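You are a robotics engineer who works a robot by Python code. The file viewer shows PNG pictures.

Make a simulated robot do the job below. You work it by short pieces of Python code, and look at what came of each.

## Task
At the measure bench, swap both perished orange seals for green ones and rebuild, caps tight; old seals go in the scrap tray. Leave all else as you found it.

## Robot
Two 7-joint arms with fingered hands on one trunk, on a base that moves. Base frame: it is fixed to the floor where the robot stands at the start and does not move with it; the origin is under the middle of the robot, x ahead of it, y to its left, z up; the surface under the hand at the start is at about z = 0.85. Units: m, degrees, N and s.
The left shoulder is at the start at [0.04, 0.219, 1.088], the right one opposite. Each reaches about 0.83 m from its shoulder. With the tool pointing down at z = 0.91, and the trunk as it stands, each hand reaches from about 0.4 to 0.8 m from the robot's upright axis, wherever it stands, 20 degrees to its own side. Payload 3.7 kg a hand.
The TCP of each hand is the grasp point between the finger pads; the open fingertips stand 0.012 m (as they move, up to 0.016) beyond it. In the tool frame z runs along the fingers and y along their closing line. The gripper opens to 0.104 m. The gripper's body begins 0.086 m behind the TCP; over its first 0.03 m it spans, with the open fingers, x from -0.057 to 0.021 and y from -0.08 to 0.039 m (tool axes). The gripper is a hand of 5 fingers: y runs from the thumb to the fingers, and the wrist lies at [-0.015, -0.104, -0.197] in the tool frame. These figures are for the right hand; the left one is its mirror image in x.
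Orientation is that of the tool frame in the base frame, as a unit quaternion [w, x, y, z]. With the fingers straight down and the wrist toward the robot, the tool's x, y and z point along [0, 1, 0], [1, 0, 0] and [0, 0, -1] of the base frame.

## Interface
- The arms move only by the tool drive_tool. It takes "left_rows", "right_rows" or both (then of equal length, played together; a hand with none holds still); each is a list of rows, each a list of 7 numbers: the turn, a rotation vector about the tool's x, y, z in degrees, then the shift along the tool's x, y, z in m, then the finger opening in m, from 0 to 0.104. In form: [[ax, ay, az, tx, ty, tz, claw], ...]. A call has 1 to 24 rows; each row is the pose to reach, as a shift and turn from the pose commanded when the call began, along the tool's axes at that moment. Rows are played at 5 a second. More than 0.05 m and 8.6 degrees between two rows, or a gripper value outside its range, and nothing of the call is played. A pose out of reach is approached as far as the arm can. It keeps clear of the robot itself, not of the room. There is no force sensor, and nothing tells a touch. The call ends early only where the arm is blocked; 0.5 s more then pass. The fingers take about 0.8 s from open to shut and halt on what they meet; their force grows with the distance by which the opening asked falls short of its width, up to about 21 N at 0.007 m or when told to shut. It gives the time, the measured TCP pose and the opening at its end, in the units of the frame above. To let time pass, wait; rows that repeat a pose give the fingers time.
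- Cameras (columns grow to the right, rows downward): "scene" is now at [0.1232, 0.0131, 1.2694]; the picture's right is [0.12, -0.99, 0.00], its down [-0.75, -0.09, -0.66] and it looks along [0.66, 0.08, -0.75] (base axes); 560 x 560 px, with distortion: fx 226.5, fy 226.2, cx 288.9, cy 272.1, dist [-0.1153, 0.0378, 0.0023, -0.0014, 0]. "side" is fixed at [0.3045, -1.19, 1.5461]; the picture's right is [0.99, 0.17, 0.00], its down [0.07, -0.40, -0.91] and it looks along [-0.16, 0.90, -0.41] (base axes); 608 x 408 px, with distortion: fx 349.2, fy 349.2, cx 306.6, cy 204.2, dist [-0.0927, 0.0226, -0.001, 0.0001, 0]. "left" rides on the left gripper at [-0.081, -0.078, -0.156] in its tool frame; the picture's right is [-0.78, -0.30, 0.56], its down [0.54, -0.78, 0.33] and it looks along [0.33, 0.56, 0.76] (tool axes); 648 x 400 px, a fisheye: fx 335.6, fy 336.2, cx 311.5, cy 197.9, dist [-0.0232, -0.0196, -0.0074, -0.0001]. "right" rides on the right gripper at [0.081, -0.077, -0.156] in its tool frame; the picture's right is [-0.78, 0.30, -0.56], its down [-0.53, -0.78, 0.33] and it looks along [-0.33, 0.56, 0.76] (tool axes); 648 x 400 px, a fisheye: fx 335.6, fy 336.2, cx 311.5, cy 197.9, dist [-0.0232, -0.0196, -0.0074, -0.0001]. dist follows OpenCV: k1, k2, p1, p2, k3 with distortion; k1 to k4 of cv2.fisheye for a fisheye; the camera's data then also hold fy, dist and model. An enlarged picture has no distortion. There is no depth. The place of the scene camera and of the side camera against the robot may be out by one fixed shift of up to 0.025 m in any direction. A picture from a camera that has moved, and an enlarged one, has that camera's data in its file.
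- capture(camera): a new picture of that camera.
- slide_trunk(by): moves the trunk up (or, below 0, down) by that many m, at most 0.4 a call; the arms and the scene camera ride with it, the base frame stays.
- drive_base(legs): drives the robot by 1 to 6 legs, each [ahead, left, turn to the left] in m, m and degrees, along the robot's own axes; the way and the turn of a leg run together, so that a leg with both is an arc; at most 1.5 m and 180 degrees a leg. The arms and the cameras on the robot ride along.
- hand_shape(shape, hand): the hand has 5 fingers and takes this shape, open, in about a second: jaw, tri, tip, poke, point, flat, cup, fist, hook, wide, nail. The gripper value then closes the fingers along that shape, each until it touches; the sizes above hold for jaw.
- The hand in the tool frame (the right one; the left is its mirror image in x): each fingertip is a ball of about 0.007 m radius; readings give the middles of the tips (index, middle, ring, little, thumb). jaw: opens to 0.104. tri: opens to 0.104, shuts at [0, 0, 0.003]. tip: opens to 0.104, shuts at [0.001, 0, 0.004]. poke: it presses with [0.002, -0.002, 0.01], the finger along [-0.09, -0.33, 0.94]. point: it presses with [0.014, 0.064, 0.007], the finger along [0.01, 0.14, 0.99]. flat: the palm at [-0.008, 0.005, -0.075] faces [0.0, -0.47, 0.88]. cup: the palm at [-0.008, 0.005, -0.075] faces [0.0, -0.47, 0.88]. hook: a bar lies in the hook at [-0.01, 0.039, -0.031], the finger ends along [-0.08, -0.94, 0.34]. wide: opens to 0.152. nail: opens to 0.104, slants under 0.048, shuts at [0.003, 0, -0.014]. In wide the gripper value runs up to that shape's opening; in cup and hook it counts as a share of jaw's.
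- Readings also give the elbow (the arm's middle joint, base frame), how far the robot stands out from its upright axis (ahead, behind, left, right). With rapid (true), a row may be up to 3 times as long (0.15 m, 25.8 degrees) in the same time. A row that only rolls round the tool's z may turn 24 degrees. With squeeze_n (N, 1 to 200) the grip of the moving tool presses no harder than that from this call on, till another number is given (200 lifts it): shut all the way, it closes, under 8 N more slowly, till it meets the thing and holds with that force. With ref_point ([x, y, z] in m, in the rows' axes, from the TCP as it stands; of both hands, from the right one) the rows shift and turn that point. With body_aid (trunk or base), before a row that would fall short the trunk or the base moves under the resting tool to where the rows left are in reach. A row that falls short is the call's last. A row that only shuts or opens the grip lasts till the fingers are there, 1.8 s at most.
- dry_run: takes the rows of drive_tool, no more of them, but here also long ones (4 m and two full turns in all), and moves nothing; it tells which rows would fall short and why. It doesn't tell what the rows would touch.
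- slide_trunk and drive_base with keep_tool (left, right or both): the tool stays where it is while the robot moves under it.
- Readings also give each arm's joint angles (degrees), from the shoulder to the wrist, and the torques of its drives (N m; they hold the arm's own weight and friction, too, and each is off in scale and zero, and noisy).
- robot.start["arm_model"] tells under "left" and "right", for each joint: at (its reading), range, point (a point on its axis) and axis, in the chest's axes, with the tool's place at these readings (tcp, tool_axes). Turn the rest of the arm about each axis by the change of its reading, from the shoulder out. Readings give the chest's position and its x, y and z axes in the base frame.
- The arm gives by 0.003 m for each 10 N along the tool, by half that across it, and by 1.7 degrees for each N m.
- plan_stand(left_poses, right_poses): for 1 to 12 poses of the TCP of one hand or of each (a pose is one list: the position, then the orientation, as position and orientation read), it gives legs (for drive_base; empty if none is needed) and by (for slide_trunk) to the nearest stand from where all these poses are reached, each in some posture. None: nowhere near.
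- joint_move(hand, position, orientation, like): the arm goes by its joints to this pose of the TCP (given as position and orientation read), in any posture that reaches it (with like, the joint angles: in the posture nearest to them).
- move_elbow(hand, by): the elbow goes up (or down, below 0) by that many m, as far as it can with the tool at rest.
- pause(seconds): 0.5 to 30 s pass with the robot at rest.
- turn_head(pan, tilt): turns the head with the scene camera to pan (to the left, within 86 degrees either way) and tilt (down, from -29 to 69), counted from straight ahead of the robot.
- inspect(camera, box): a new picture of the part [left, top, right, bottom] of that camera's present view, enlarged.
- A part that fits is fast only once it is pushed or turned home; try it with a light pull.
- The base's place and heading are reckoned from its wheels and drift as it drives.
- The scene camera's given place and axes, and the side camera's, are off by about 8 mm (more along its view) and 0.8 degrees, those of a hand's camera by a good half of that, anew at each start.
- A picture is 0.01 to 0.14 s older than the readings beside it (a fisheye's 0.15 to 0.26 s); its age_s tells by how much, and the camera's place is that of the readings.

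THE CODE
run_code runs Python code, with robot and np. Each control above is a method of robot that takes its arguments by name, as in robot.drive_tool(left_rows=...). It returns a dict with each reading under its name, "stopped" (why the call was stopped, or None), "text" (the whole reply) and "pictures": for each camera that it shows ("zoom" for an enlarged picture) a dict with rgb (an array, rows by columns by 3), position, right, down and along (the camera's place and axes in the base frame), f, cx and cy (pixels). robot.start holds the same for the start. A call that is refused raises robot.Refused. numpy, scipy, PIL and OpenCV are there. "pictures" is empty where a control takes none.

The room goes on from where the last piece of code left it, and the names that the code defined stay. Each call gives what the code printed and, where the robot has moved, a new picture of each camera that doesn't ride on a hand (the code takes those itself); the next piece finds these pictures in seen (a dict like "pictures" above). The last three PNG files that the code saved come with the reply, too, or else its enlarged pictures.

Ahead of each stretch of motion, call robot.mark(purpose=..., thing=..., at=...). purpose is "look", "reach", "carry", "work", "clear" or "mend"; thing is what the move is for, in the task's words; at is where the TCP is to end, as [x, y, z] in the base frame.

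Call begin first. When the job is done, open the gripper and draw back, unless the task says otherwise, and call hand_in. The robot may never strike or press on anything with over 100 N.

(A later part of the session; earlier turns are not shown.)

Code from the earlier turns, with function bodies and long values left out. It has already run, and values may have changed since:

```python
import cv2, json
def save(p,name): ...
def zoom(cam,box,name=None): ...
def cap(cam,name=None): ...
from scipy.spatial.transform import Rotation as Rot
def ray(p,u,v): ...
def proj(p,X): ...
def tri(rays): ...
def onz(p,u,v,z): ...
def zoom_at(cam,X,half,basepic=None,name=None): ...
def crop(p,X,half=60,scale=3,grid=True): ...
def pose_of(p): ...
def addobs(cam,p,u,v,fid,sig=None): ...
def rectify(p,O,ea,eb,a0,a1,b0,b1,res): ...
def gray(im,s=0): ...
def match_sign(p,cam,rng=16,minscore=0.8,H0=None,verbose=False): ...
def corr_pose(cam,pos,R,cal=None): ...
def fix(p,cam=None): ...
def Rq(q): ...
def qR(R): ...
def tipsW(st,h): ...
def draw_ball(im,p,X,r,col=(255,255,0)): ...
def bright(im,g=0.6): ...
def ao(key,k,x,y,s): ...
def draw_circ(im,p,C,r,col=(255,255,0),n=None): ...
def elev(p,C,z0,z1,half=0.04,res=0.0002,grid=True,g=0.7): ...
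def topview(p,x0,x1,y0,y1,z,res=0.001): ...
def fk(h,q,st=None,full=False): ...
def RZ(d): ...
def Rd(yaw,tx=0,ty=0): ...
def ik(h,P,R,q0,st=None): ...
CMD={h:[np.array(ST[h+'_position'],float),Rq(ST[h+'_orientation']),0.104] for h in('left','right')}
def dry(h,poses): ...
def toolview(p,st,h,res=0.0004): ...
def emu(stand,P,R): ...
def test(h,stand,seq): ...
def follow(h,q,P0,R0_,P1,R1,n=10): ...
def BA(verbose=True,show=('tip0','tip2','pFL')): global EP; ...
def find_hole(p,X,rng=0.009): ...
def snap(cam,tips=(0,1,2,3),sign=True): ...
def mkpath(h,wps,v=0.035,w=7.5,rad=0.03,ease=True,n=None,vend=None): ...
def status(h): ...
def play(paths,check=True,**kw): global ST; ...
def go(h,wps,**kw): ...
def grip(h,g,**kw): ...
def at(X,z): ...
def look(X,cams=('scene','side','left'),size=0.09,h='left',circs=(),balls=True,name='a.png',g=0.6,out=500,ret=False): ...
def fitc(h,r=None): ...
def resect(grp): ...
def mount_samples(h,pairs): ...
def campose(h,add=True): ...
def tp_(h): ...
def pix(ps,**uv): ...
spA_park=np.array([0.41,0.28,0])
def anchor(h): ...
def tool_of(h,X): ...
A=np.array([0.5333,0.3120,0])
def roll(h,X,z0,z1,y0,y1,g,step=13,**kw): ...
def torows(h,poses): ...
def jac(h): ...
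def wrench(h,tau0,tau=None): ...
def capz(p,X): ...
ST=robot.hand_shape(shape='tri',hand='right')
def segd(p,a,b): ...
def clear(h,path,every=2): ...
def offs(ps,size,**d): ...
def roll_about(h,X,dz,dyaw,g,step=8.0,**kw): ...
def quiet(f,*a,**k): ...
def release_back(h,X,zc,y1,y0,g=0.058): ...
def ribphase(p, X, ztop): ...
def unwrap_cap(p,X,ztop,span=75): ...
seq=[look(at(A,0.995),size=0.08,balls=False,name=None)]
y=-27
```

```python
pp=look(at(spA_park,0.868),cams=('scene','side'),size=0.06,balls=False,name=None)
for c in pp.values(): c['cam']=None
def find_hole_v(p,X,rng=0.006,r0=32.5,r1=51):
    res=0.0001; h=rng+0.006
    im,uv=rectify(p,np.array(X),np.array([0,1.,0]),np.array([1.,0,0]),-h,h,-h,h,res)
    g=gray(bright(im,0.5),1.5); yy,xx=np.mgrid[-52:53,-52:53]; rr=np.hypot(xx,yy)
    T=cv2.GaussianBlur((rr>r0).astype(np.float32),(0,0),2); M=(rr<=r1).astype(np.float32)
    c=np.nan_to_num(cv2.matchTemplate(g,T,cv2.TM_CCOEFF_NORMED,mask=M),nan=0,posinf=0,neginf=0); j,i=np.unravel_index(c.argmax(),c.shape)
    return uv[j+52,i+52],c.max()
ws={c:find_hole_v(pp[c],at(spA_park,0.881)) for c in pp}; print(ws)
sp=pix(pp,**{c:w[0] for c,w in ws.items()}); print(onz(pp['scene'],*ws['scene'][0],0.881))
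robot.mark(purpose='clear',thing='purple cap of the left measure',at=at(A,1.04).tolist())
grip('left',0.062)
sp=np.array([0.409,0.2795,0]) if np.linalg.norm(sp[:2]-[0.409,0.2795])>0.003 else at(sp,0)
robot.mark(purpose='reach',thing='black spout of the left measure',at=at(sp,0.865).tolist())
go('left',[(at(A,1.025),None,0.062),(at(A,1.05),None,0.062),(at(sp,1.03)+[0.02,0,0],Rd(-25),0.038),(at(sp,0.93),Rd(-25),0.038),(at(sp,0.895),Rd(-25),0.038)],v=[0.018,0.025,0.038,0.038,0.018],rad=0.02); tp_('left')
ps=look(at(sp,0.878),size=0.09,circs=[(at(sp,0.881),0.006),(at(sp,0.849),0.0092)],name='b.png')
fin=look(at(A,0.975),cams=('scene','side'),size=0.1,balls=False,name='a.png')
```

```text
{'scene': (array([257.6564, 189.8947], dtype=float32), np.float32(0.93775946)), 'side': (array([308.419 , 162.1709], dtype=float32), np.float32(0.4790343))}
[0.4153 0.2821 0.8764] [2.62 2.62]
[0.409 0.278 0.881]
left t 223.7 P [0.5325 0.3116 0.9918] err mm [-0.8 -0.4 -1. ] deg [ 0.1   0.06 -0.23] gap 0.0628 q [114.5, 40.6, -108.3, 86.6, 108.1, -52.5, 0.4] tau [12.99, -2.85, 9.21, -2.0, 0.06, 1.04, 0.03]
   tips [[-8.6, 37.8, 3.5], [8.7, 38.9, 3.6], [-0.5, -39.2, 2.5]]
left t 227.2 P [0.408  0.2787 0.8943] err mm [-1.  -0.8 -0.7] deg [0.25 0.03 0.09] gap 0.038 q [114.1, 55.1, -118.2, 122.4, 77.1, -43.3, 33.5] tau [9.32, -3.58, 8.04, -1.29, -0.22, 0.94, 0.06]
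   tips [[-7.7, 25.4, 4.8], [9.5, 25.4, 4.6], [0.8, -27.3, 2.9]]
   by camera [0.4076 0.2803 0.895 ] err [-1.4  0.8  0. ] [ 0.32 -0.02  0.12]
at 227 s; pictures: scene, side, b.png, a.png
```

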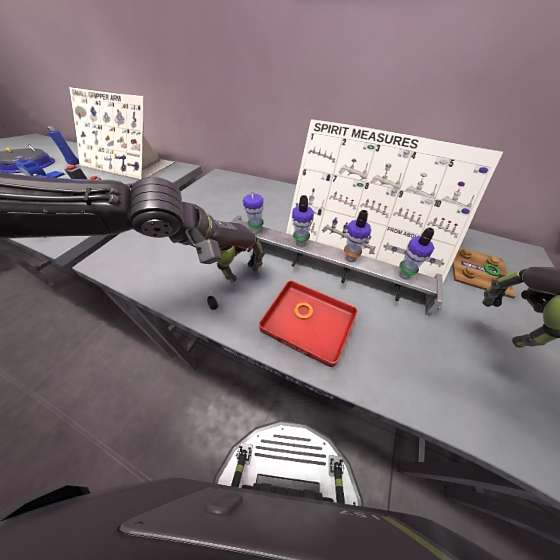

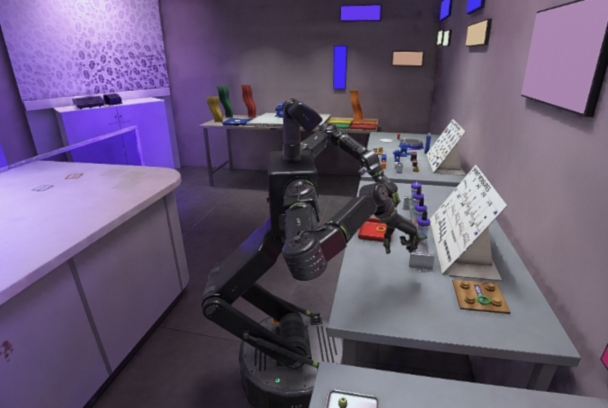

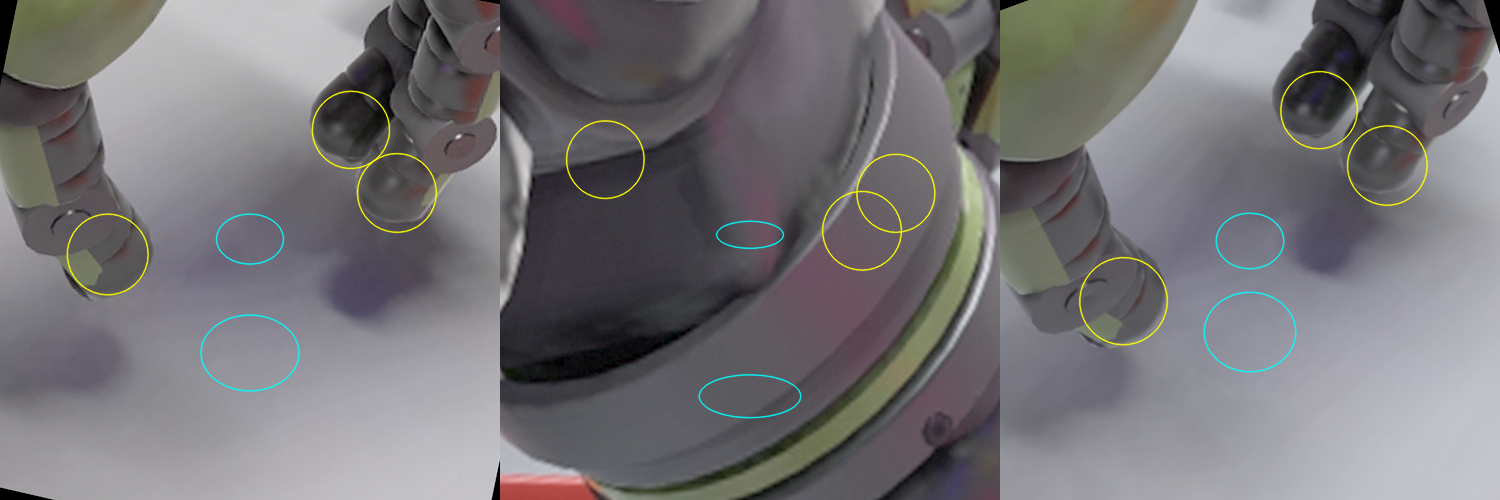

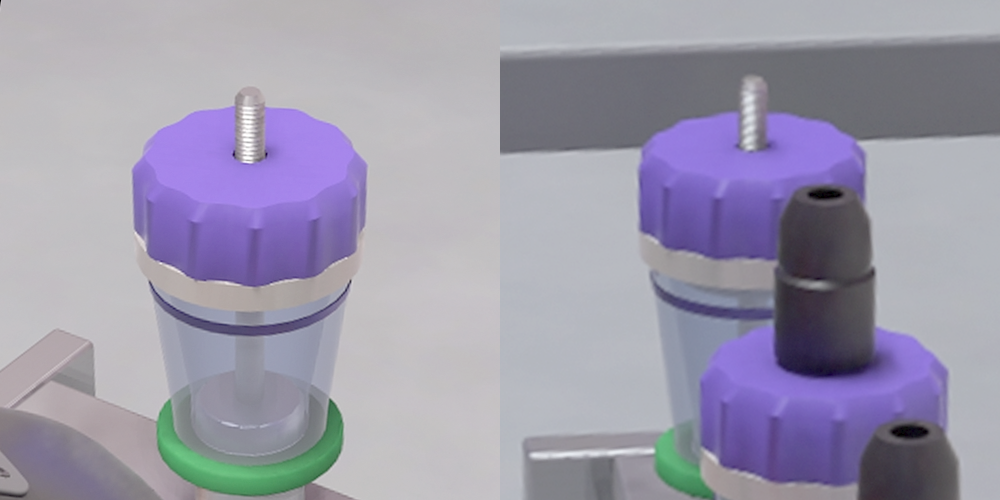

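```python
s1=fix(cap('scene'),'scene'); z_=zoom('scene',[180,265,260,345],'a.png'); 
X=onz(s1,212,302,0.858); print(X)
l1=cap('left','c.png')
ps=look(X,cams=('scene','side','left'),size=0.12,balls=False,name='b.png')
print(ST['t'])
```

```text
[0.3314 0.3198 0.858 ]
227.2
at 227 s; pictures: a.png, c.png, b.png
```

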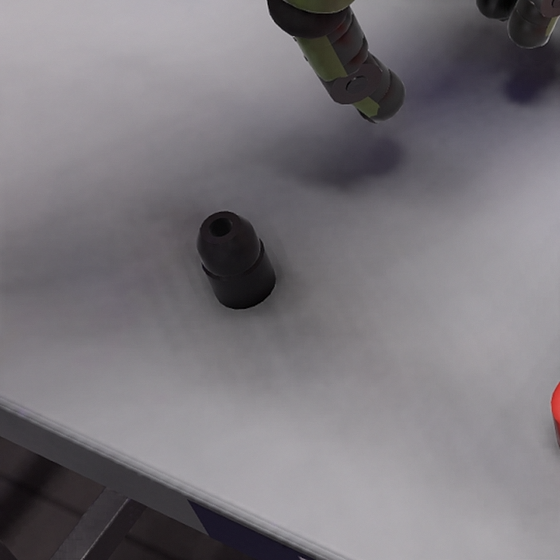

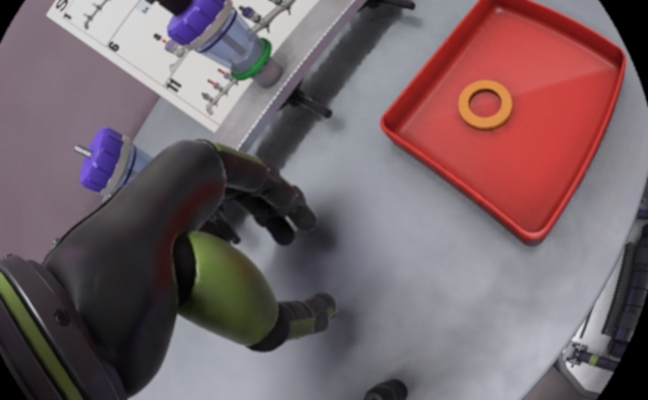

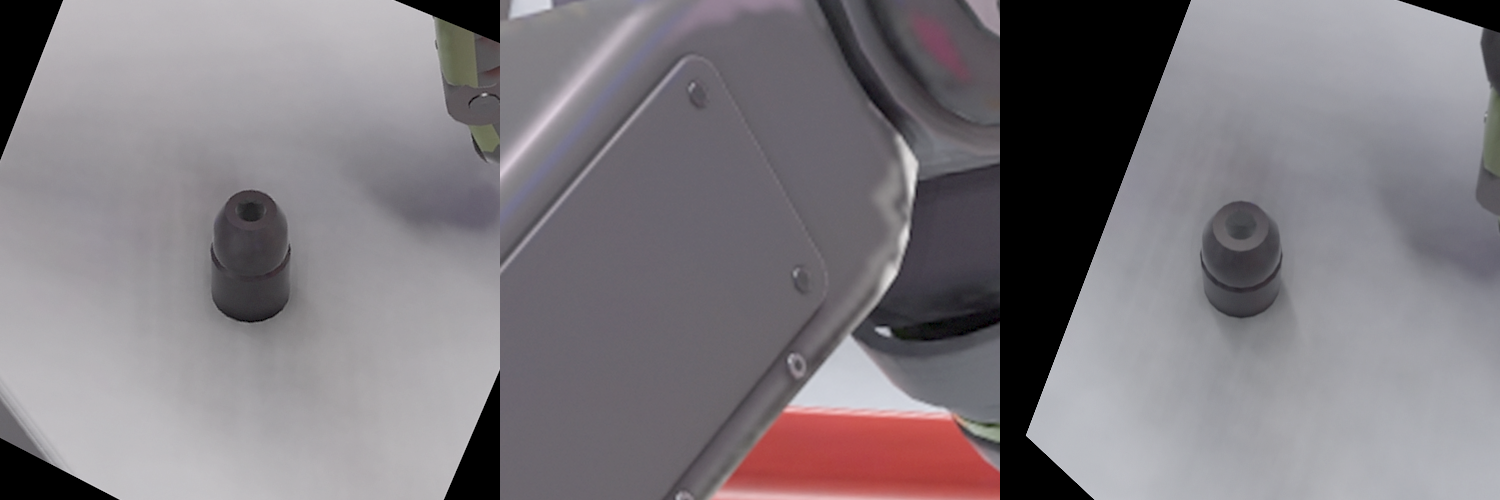

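```python
sp=pix(ps,scene=(251,210),left=(240,229)); print(onz(ps['scene'],251,210,0.881),onz(ps['left'],240,229,0.881))
sp=at((onz(ps['scene'],251,210,0.881)+onz(ps['left'],240,229,0.881))/2,0)
robot.mark(purpose='mend',thing='black spout of the left measure',at=at(sp,0.865).tolist())
P0=CMD['left'][0]
pth=mkpath('left',[(at(P0,0.925)+[-0.01,0.004,0],None,0.038),(at(sp,0.925),Rd(-25),0.038),(at(sp,0.90),Rd(-25),0.038)],v=[0.018,0.022,0.012],rad=0.015)
t=dry('left',pth+[(at(sp,0.864),Rd(-25),0.038)]).split('\n')[0]; print(t)
if 'short' not in t:
    play({'left':pth}); tp_('left')
    ps=look(at(sp,0.878),cams=('scene','left'),size=0.09,circs=[(at(sp,0.881),0.006),(at(sp,0.849),0.0092)],name='b.png')
```

```text
[0.3275 0.3144 0.8815] [0.18 0.18]
[0.3278 0.3145 0.881 ] [0.3275 0.3148 0.881 ]
every row is in reach
left t 229.4 P [0.326  0.3139 0.8995] err mm [-1.7 -0.7 -0.5] deg [0.25 0.03 0.09] gap 0.038 q [118.8, 74.4, -119.8, 136.1, 78.4, -49.1, 25.8] tau [5.96, -5.31, 7.52, 0.45, -0.16, 0.89, 0.05]
   tips [[-7.7, 25.4, 4.8], [9.5, 25.4, 4.6], [0.8, -27.3, 2.9]]
   by camera [0.3256 0.3133 0.8989] err [-2.  -1.3 -1.1] [0.18 0.13 0.08]
at 229 s; pictures: scene, side, b.png
```

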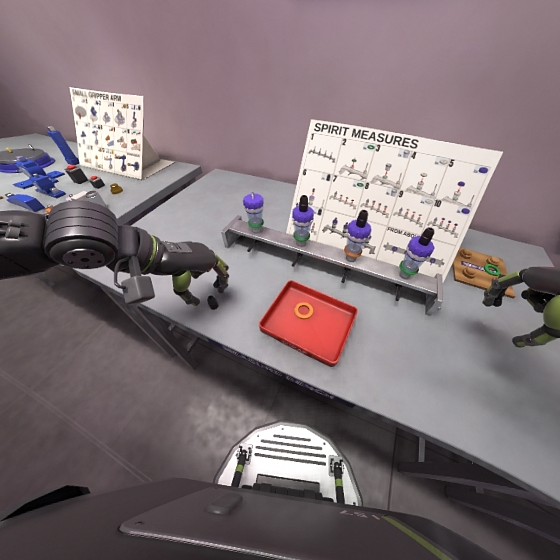

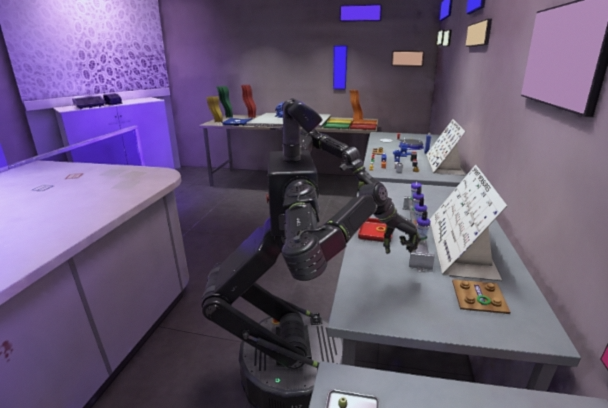

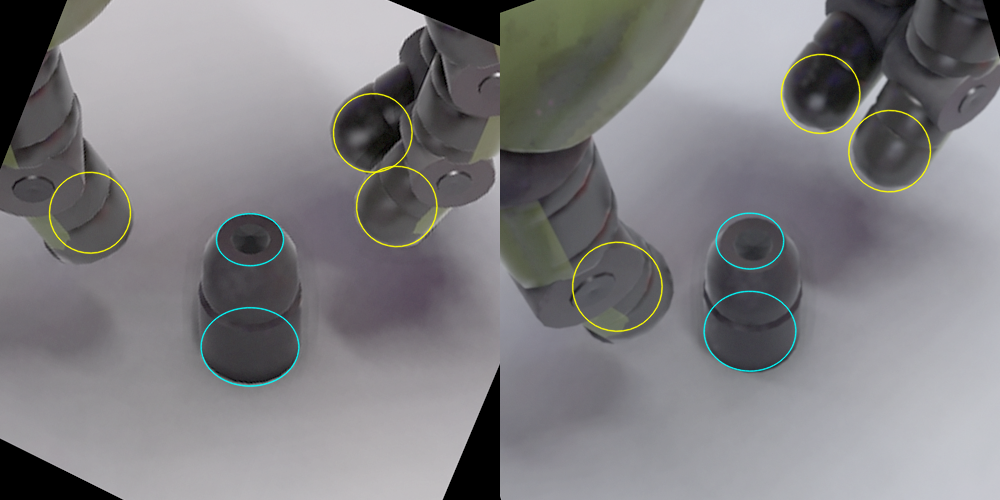

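```python
tgt=sp+[0.0016,0.0008,0]
robot.mark(purpose='reach',thing='black spout of the left measure',at=at(sp,0.865).tolist())
go('left',[(at(tgt,0.888),None,0.038),(at(tgt,0.865),None,0.038)],v=0.009)
ps=look(at(sp,0.868),cams=('scene','left'),size=0.07,circs=[(at(sp,0.881),0.006)],name='a.png')
w,sc=find_hole_v(ps['scene'],at(sp,0.881)); print(sc,onz(ps['scene'],*w,0.881))
if sc>0.8 and np.linalg.norm(onz(ps['scene'],*w,0.881)[:2]-sp[:2])<0.003:
    grip('left',0.0,squeeze_n=12); fitc('left')
    ps=look(at(sp,0.868),cams=('scene','left'),size=0.07,circs=[(at(sp,0.881),0.006)],name='b.png',balls=False)
```

```text
left t 231.0 P [0.33   0.3153 0.8644] err mm [ 0.7 -0.1 -0.6] deg [ 0.41 -0.01  0.09] gap 0.038 q [112.0, 73.8, -120.8, 135.1, 70.5, -45.0, 28.0] tau [6.94, -4.04, 6.94, 0.77, -0.07, 0.94, 0.02]
   tips [[-7.7, 25.4, 4.8], [9.5, 25.4, 4.6], [0.8, -27.3, 2.9]]
0.5766611 [0.3257 0.3127 0.881 ]
at 231 s; pictures: scene, side, a.png
```

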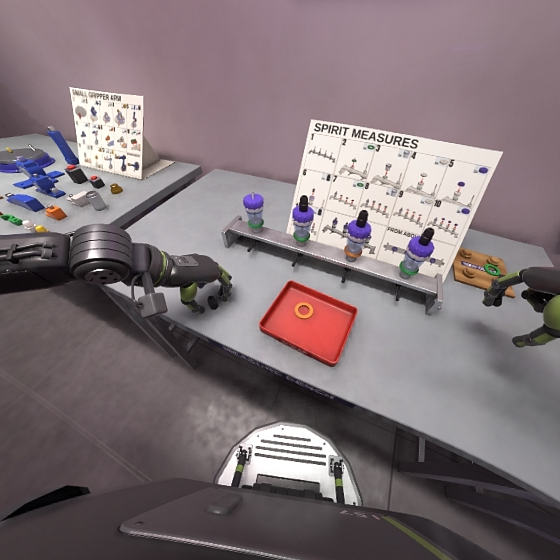

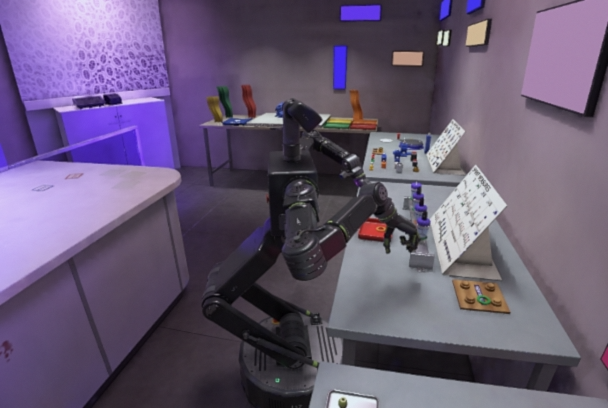

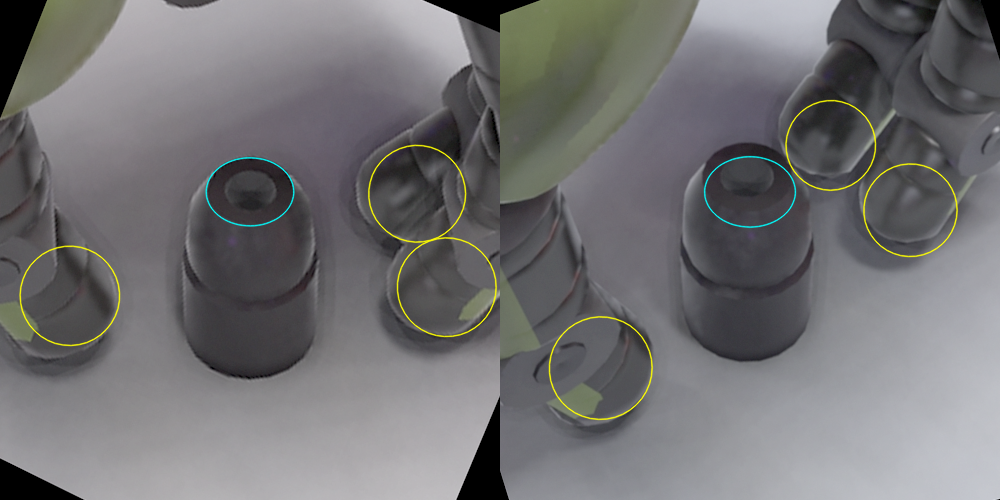

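```python
tgt=tgt+[-0.001,-0.0012,0]
play({'left':[(at(tgt,0.865),CMD['left'][1],0.038)]})
grip('left',0.0,squeeze_n=12); fitc('left')
ps=look(at(sp,0.868),cams=('scene','left'),size=0.07,circs=[(at(sp,0.881),0.006)],name='a.png',balls=False)
robot.mark(purpose='carry',thing='black spout of the left measure',at=at(A,1.013).tolist())
go('left',[(at(tgt,0.92),None,0),(np.array([0.42,0.313,1.04]),Rd(-25),0),(at(A,1.055),Rd(-25),0),(at(A,1.034),Rd(-25),0)],v=[0.022,0.038,0.035,0.012],rad=0.025); tp_('left'); fitc('left'); tf=ST['left_joint torques']
ps=look(at(A,1.028),size=0.06,balls=False,name='b.png',g=0.5)
```

```text
left t 231.6 P [0.3282 0.3152 0.8643] err mm [-0.1  1.  -0.7] deg [ 0.41 -0.01  0.09] gap 0.038 q [112.0, 73.8, -120.7, 135.4, 70.3, -45.2, 28.4] tau [7.3, -3.83, 7.6, 0.97, -0.07, 0.88, -0.01]
   tips [[-7.7, 25.4, 4.8], [9.5, 25.4, 4.6], [0.8, -27.3, 2.9]]
left t 233.7 P [0.3282 0.3149 0.8638] err mm [-0.1  0.7 -1.2] deg [0.25 0.03 0.09] gap 0.0118 q [111.9, 73.7, -120.8, 135.4, 70.1, -45.1, 28.5] tau [6.49, -3.76, 7.52, 0.9, -0.16, 0.89, -0.02]
   tips [[-8.8, 9.7, 4.2], [8.7, 12.2, 4.2], [0.5, -14.4, 2.0]]
   grip centre tool mm [ 1.5 -0.2] radius 7.3 world [0.3287 0.3164 0.8603]
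left t 237.7 P [0.5336 0.3106 1.0346] err mm [ 0.3 -1.4  0.6] deg [ 0.41 -0.01  0.09] gap 0.0112 q [117.3, 39.4, -105.5, 84.4, 108.3, -57.6, 3.2] tau [12.66, -3.25, 8.95, -1.8, 0.07, 1.04, 0.05]
   tips [[-8.8, 9.7, 4.2], [9.1, 11.5, 3.9], [0.5, -14.4, 2.0]]
   by camera [0.5336 0.3097 1.0354] err [ 0.3 -2.3  1.4] [0.2  0.07 0.04]
   grip centre tool mm [ 1.2 -0.3] radius 7.2 world [0.5339 0.3119 1.0312]
at 238 s; pictures: scene, side, a.png, b.png
```

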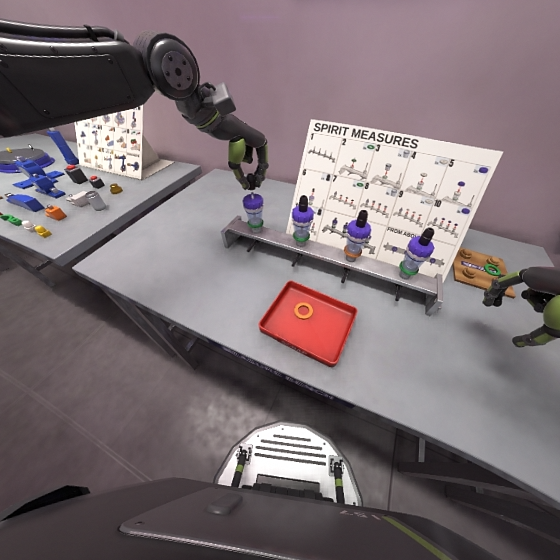

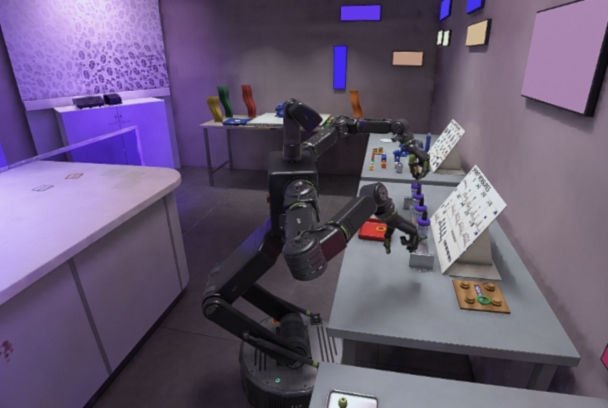

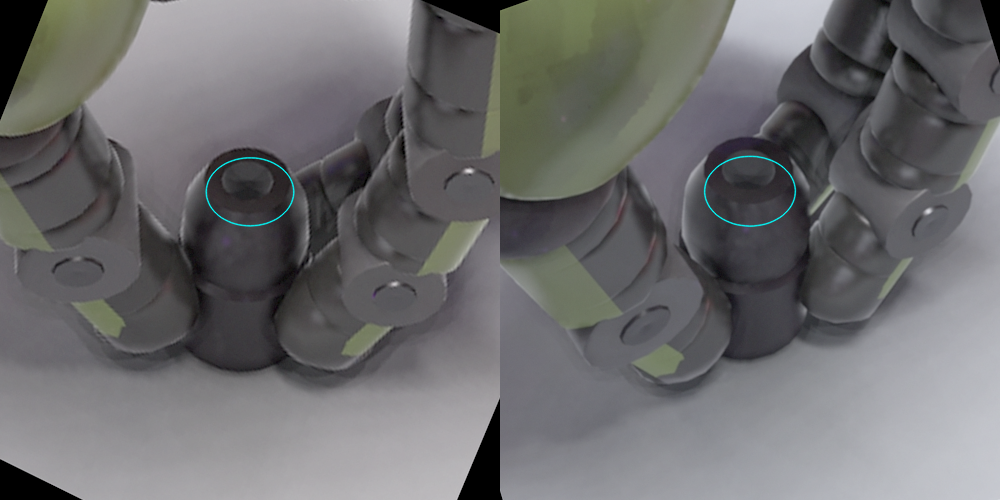

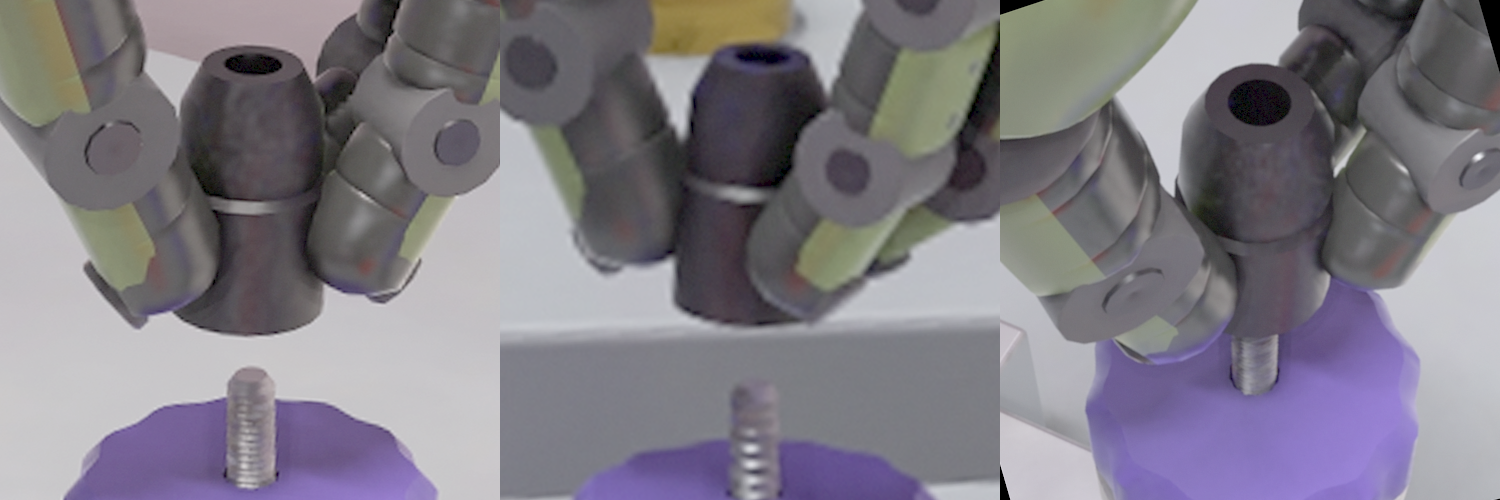

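```python
Rs=Rot.from_rotvec([0,-2.0,0],degrees=True).as_matrix()@CMD['left'][1]
tgt=A+[-0.00005,-0.0001,0]
go('left',[(at(tgt,1.029),Rs,0),(at(tgt,1.018),Rs,0)],v=0.0025,rad=0.001); tp_('left'); wrench('left',tf)
ps=look(at(A,1.015),size=0.06,balls=False,name='b.png',g=0.5)
```

```text
left t 239.7 P [0.5327 0.3105 1.0241] err mm [-0.6 -1.4  6.1] deg [-0.05 -0.48  0.15] gap 0.0099 q [116.2, 41.6, -105.7, 88.0, 105.2, -53.7, 4.9] tau [8.59, -3.95, 4.63, -0.97, -0.16, 0.07, 0.0]
   tips [[-9.0, 6.7, 3.8], [8.4, 12.1, 2.7], [0.0, -15.4, 2.4]]
   by camera [0.5322 0.3109 1.0242] err [-1.1 -1.   6.2] [-0.15 -0.56  0.07]
   hand exerts F [ 0.9  0.4 -8.9] M [0.08 0.05 0.1 ]
at 240 s; pictures: scene, side, b.png
```

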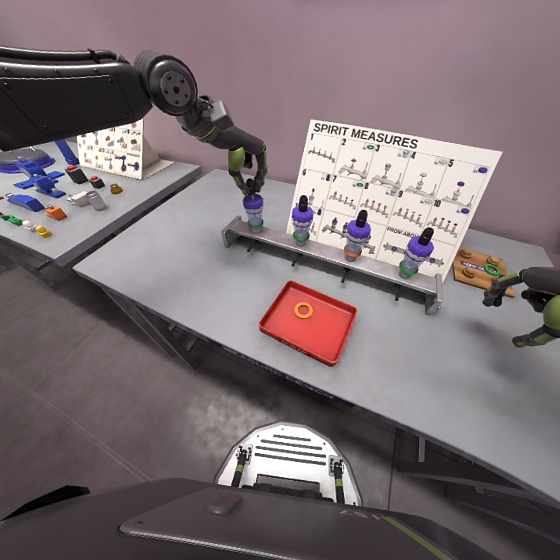

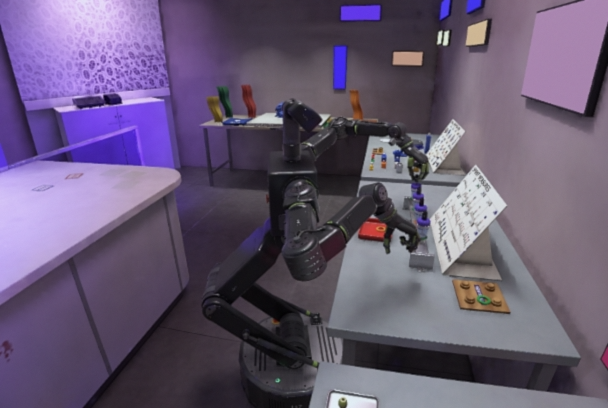

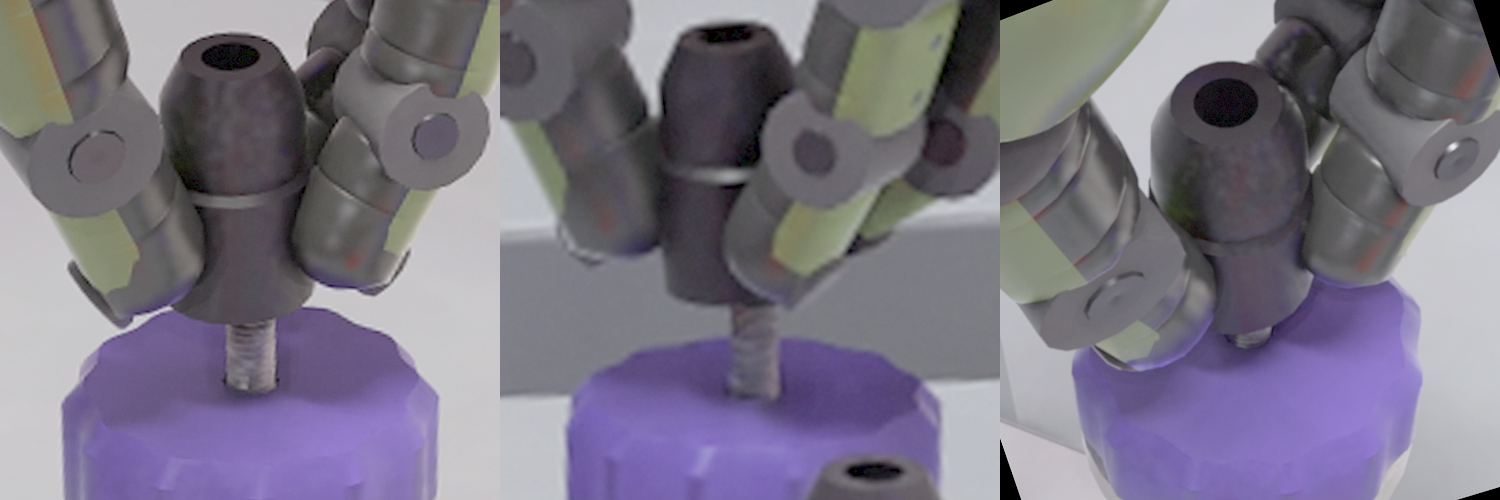

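```python
robot.mark(purpose='mend',thing='black spout of the left measure',at=at(A,1.03).tolist())
go('left',[(at(tgt,1.0305),Rs,0)],v=0.004); tp_('left'); wrench('left',tf); fitc('left')
ps=look(at(A,1.024),size=0.06,balls=False,name='b.png',g=0.5)
```

```text
left t 241.1 P [0.5317 0.3106 1.0308] err mm [-1.6 -1.3  0.3] deg [ 0.11 -0.1   0.09] gap 0.0103 q [116.6, 41.3, -105.0, 87.1, 105.9, -55.3, 4.4] tau [12.88, -3.53, 9.16, -2.07, 0.05, 0.92, -0.01]
   tips [[-8.9, 7.6, 2.4], [8.4, 12.1, 2.7], [-0.1, -14.8, 2.6]]
   by camera [0.5316 0.3113 1.0307] err [-1.7 -0.6  0.2] [-0.03 -0.02  0.05]
   hand exerts F [-0.3  0.4  0.8] M [ 0.04  0.1  -0.07]
   grip centre tool mm [ 2.5 -0.8] radius 7.2 world [0.5321 0.3133 1.0283]
at 241 s; pictures: scene, side, b.png
```

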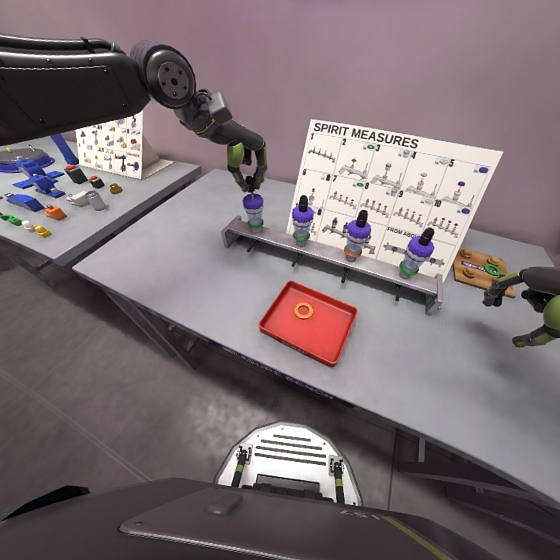

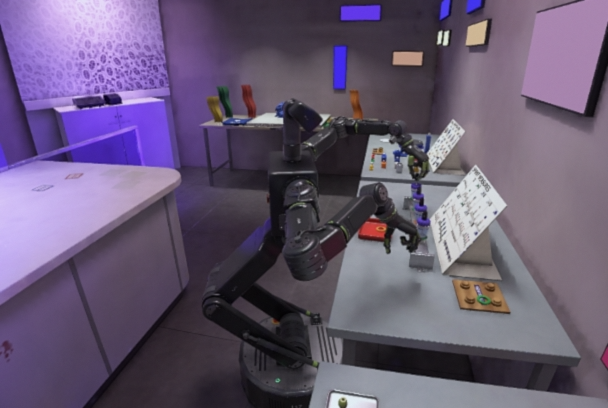

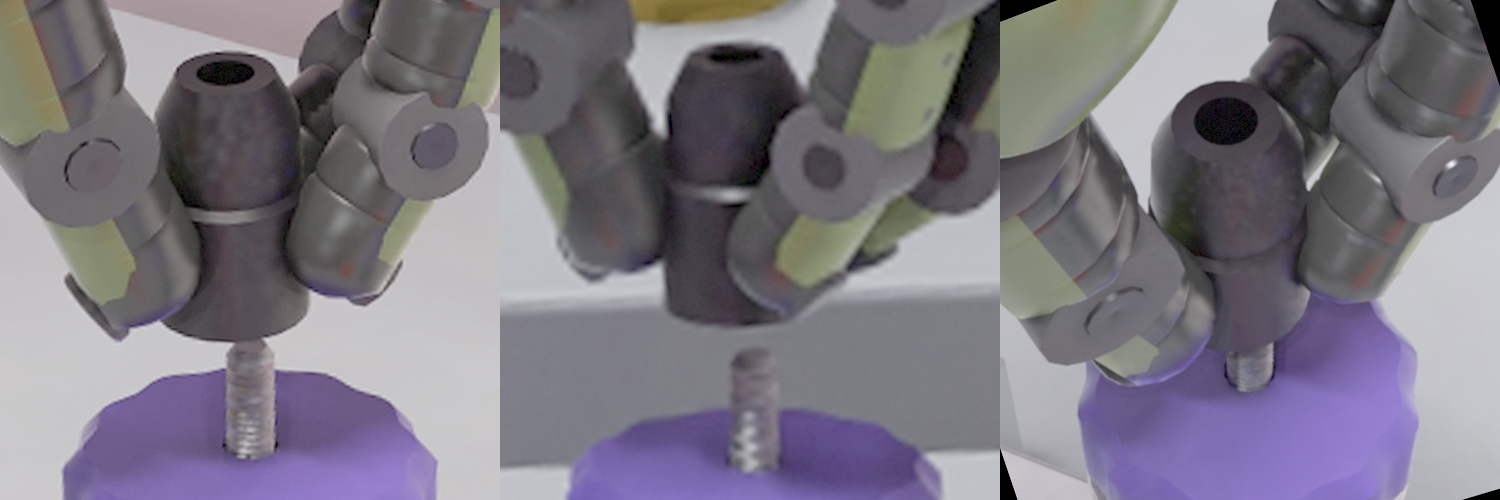

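```python
o=offs(ps,0.06,scene=(233.5,251),side=(742,754.5),left=(1231,1250))
tgt=tgt-o
go('left',[(at(tgt,1.0285),Rs,0)],v=0.002)
ps=look(at(A,1.022),size=0.06,balls=False,name='b.png',g=0.5)
```

```text
offset mm [-1.2233  1.8532] res [-0.1196  0.024   0.1058]
left t 241.6 P [0.532  0.3095 1.0284] err mm [-2.5 -0.5 -0.1] deg [ 0.02 -0.16  0.09] gap 0.0103 q [116.4, 41.1, -105.0, 87.3, 105.6, -55.0, 4.8] tau [12.65, -3.08, 8.76, -2.2, -0.06, 1.1, 0.08]
   tips [[-8.9, 7.6, 2.4], [8.4, 12.1, 2.7], [-0.1, -14.8, 2.6]]
at 242 s; pictures: scene, side, b.png
```

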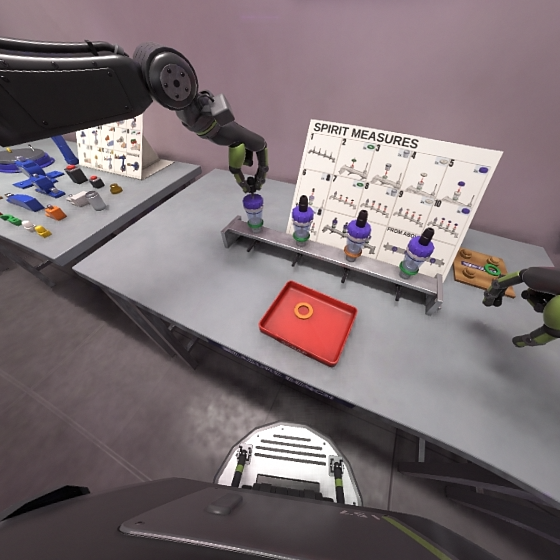

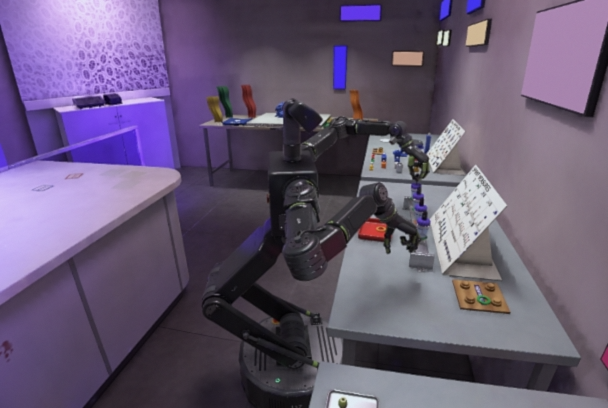

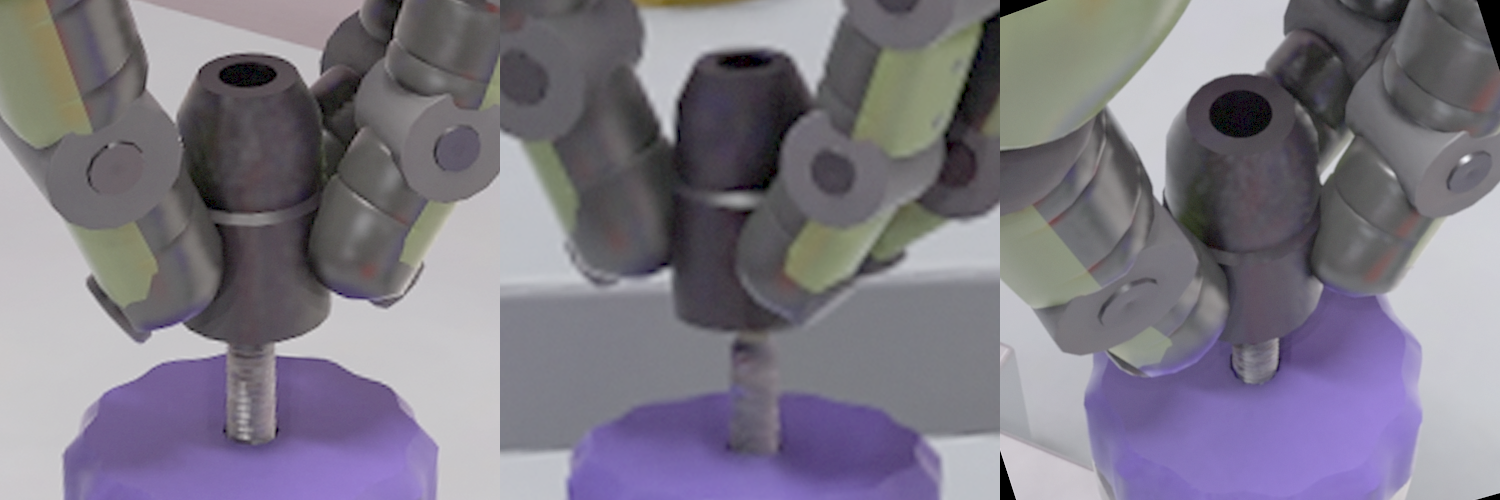

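```python
ps=look(at(A,1.018),size=0.04,balls=False,name='b.png',g=0.45)
```

```text
at 242 s; pictures: b.png
```

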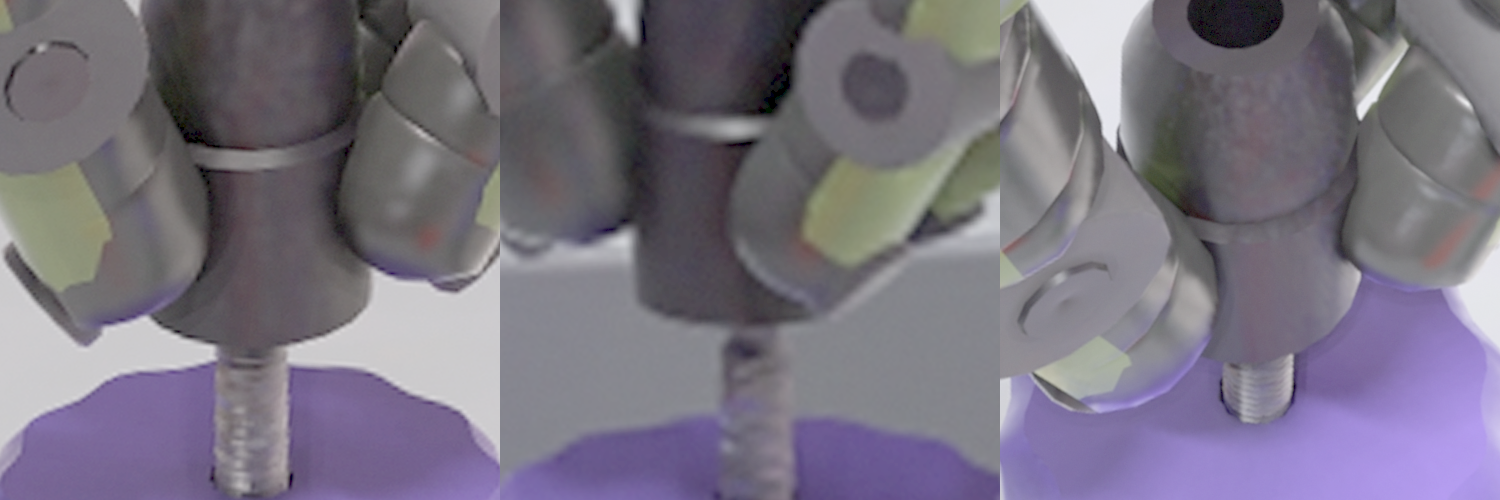

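```python
tgt=tgt+[0.0005,0.0005,0]
robot.mark(purpose='carry',thing='black spout of the left measure',at=at(A,1.013).tolist())
go('left',[(at(tgt,1.0275),Rs,0),(at(tgt,1.021),Rs,0)],v=[0.001,0.002],rad=0.0002); tp_('left'); wrench('left',tf)
ps=look(at(A,1.015),size=0.06,balls=False,name='b.png',g=0.5)
```

```text
left t 243.4 P [0.5334 0.3105 1.0208] err mm [-1.6 -0.  -0.2] deg [-0.05 -0.07  0.25] gap 0.0103 q [115.6, 41.3, -105.2, 87.6, 104.9, -54.2, 4.9] tau [12.65, -2.07, 8.89, -2.02, 0.01, 1.13, 0.09]
   tips [[-8.9, 7.6, 2.4], [8.4, 12.1, 2.7], [-0.1, -14.8, 2.6]]
   by camera [0.5333 0.3102 1.0203] err [-1.6 -0.3 -0.7] [-0.1  -0.21  0.11]
   hand exerts F [-0.   0.9 -0. ] M [-0.16 -0.1   0.01]
at 243 s; pictures: scene, side, b.png
```

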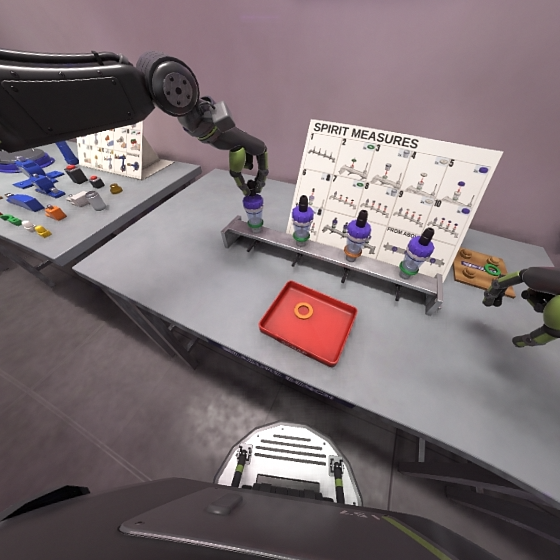

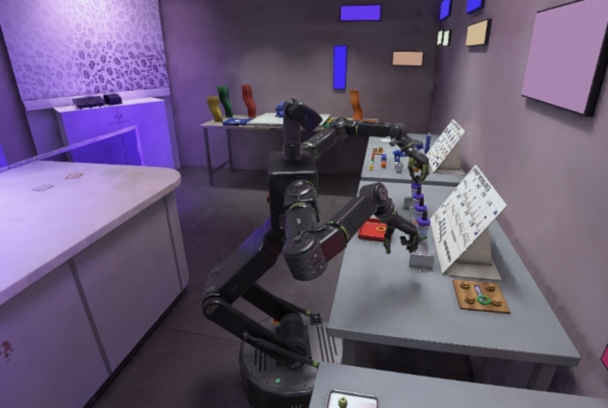

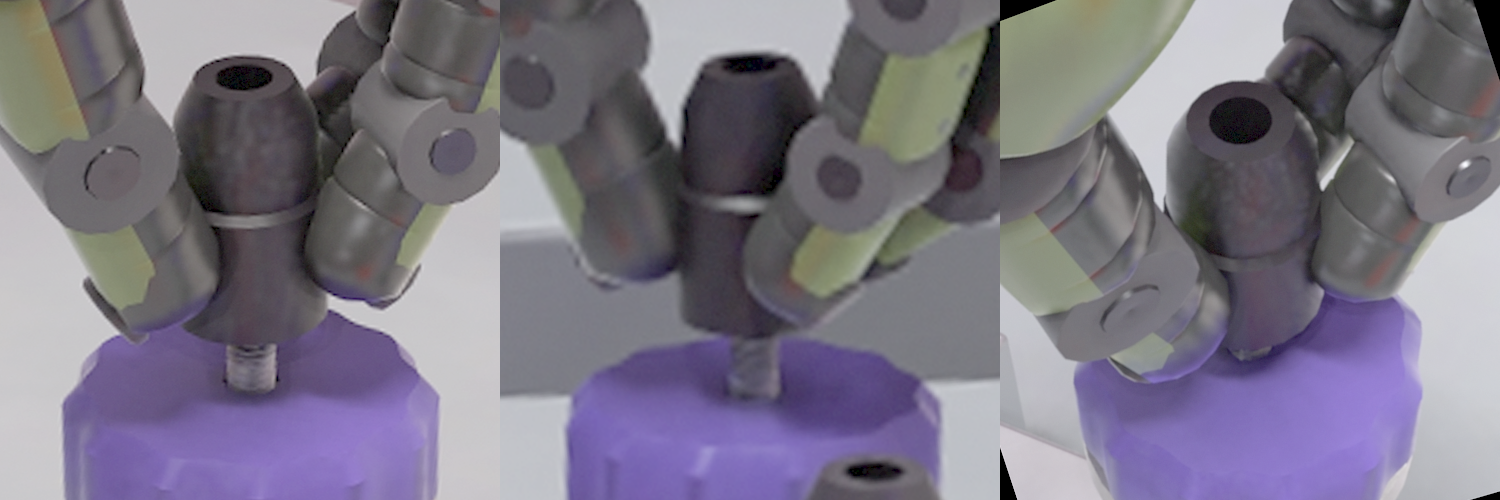

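```python
robot.mark(purpose='work',thing='black spout of the left measure',at=at(A,1.012).tolist())
go('left',[(at(tgt,1.007),Rs,0)],v=0.0028,squeeze_n=18); tp_('left'); wrench('left',tf); fitc('left')
ps=look(at(A,1.012),size=0.06,balls=False,name='b.png',g=0.5,circs=[(at(A,1.0297),0.006),(at(A,0.9973),0.0092)])
```

```text
left t 245.0 P [0.5344 0.3102 1.0115] err mm [-0.6 -0.3  4.5] deg [-0.12 -0.38  0.25] gap 0.01 q [115.5, 41.6, -106.9, 88.6, 104.4, -52.0, 5.4] tau [9.59, -3.74, 6.24, -1.46, 0.06, 0.32, -0.1]
   tips [[-8.9, 7.6, 2.4], [8.3, 11.5, 3.6], [-0.5, -13.6, 2.0]]
   by camera [0.5333 0.3106 1.0116] err [-1.6  0.   4.6] [-0.05 -0.47  0.22]
   hand exerts F [ 0.4  0.6 -5.9] M [-0.07  0.12 -0.17]
   grip centre tool mm [ 1.9 -0.4] radius 6.5 world [0.535  0.3121 1.0089]
at 245 s; pictures: scene, side, b.png
```

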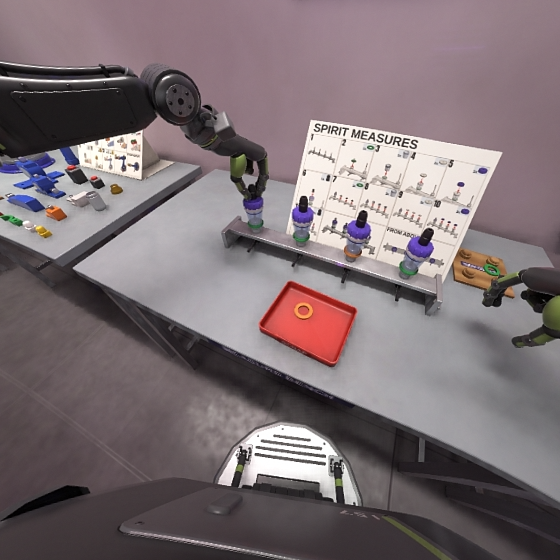

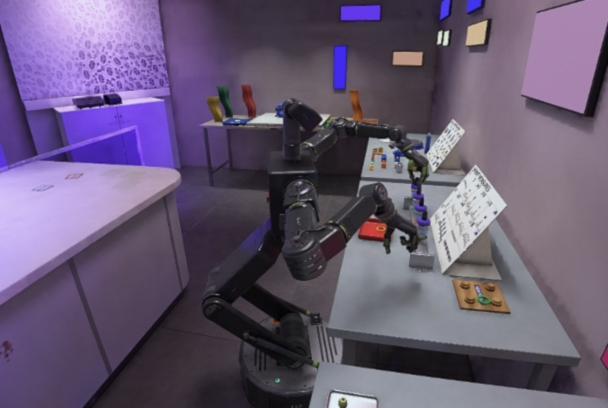

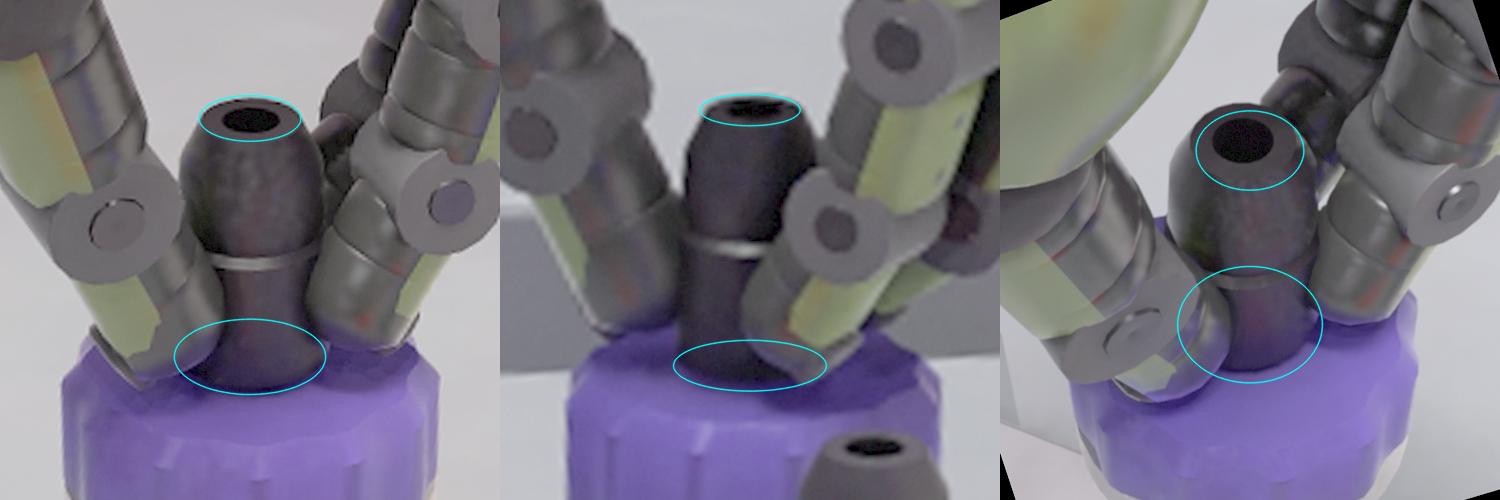

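```python
go('left',[(at(tgt,1.0137),Rs,0)],v=0.0028); tp_('left'); wrench('left',tf)
ps=look(at(A,1.012),size=0.06,balls=False,name='b.png',g=0.5,circs=[(at(A,1.0297),0.006),(at(A,0.9973),0.0092)])
```

```text
left t 246.1 P [0.534  0.3102 1.0124] err mm [-1.  -0.3 -1.3] deg [ 0.05 -0.    0.09] gap 0.0092 q [115.6, 41.4, -106.6, 88.3, 104.7, -52.7, 5.2] tau [14.76, -1.87, 11.0, -2.39, -0.09, 1.69, 0.04]
   tips [[-9.0, 7.9, 4.0], [8.8, 11.3, 4.3], [-0.5, -13.6, 2.0]]
   by camera [0.5334 0.3103 1.0125] err [-1.6 -0.2 -1.2] [-0.01 -0.04  0.13]
   hand exerts F [0.2 0.7 4.2] M [-0.07 -0.18 -0.02]
at 246 s; pictures: scene, side, b.png
```

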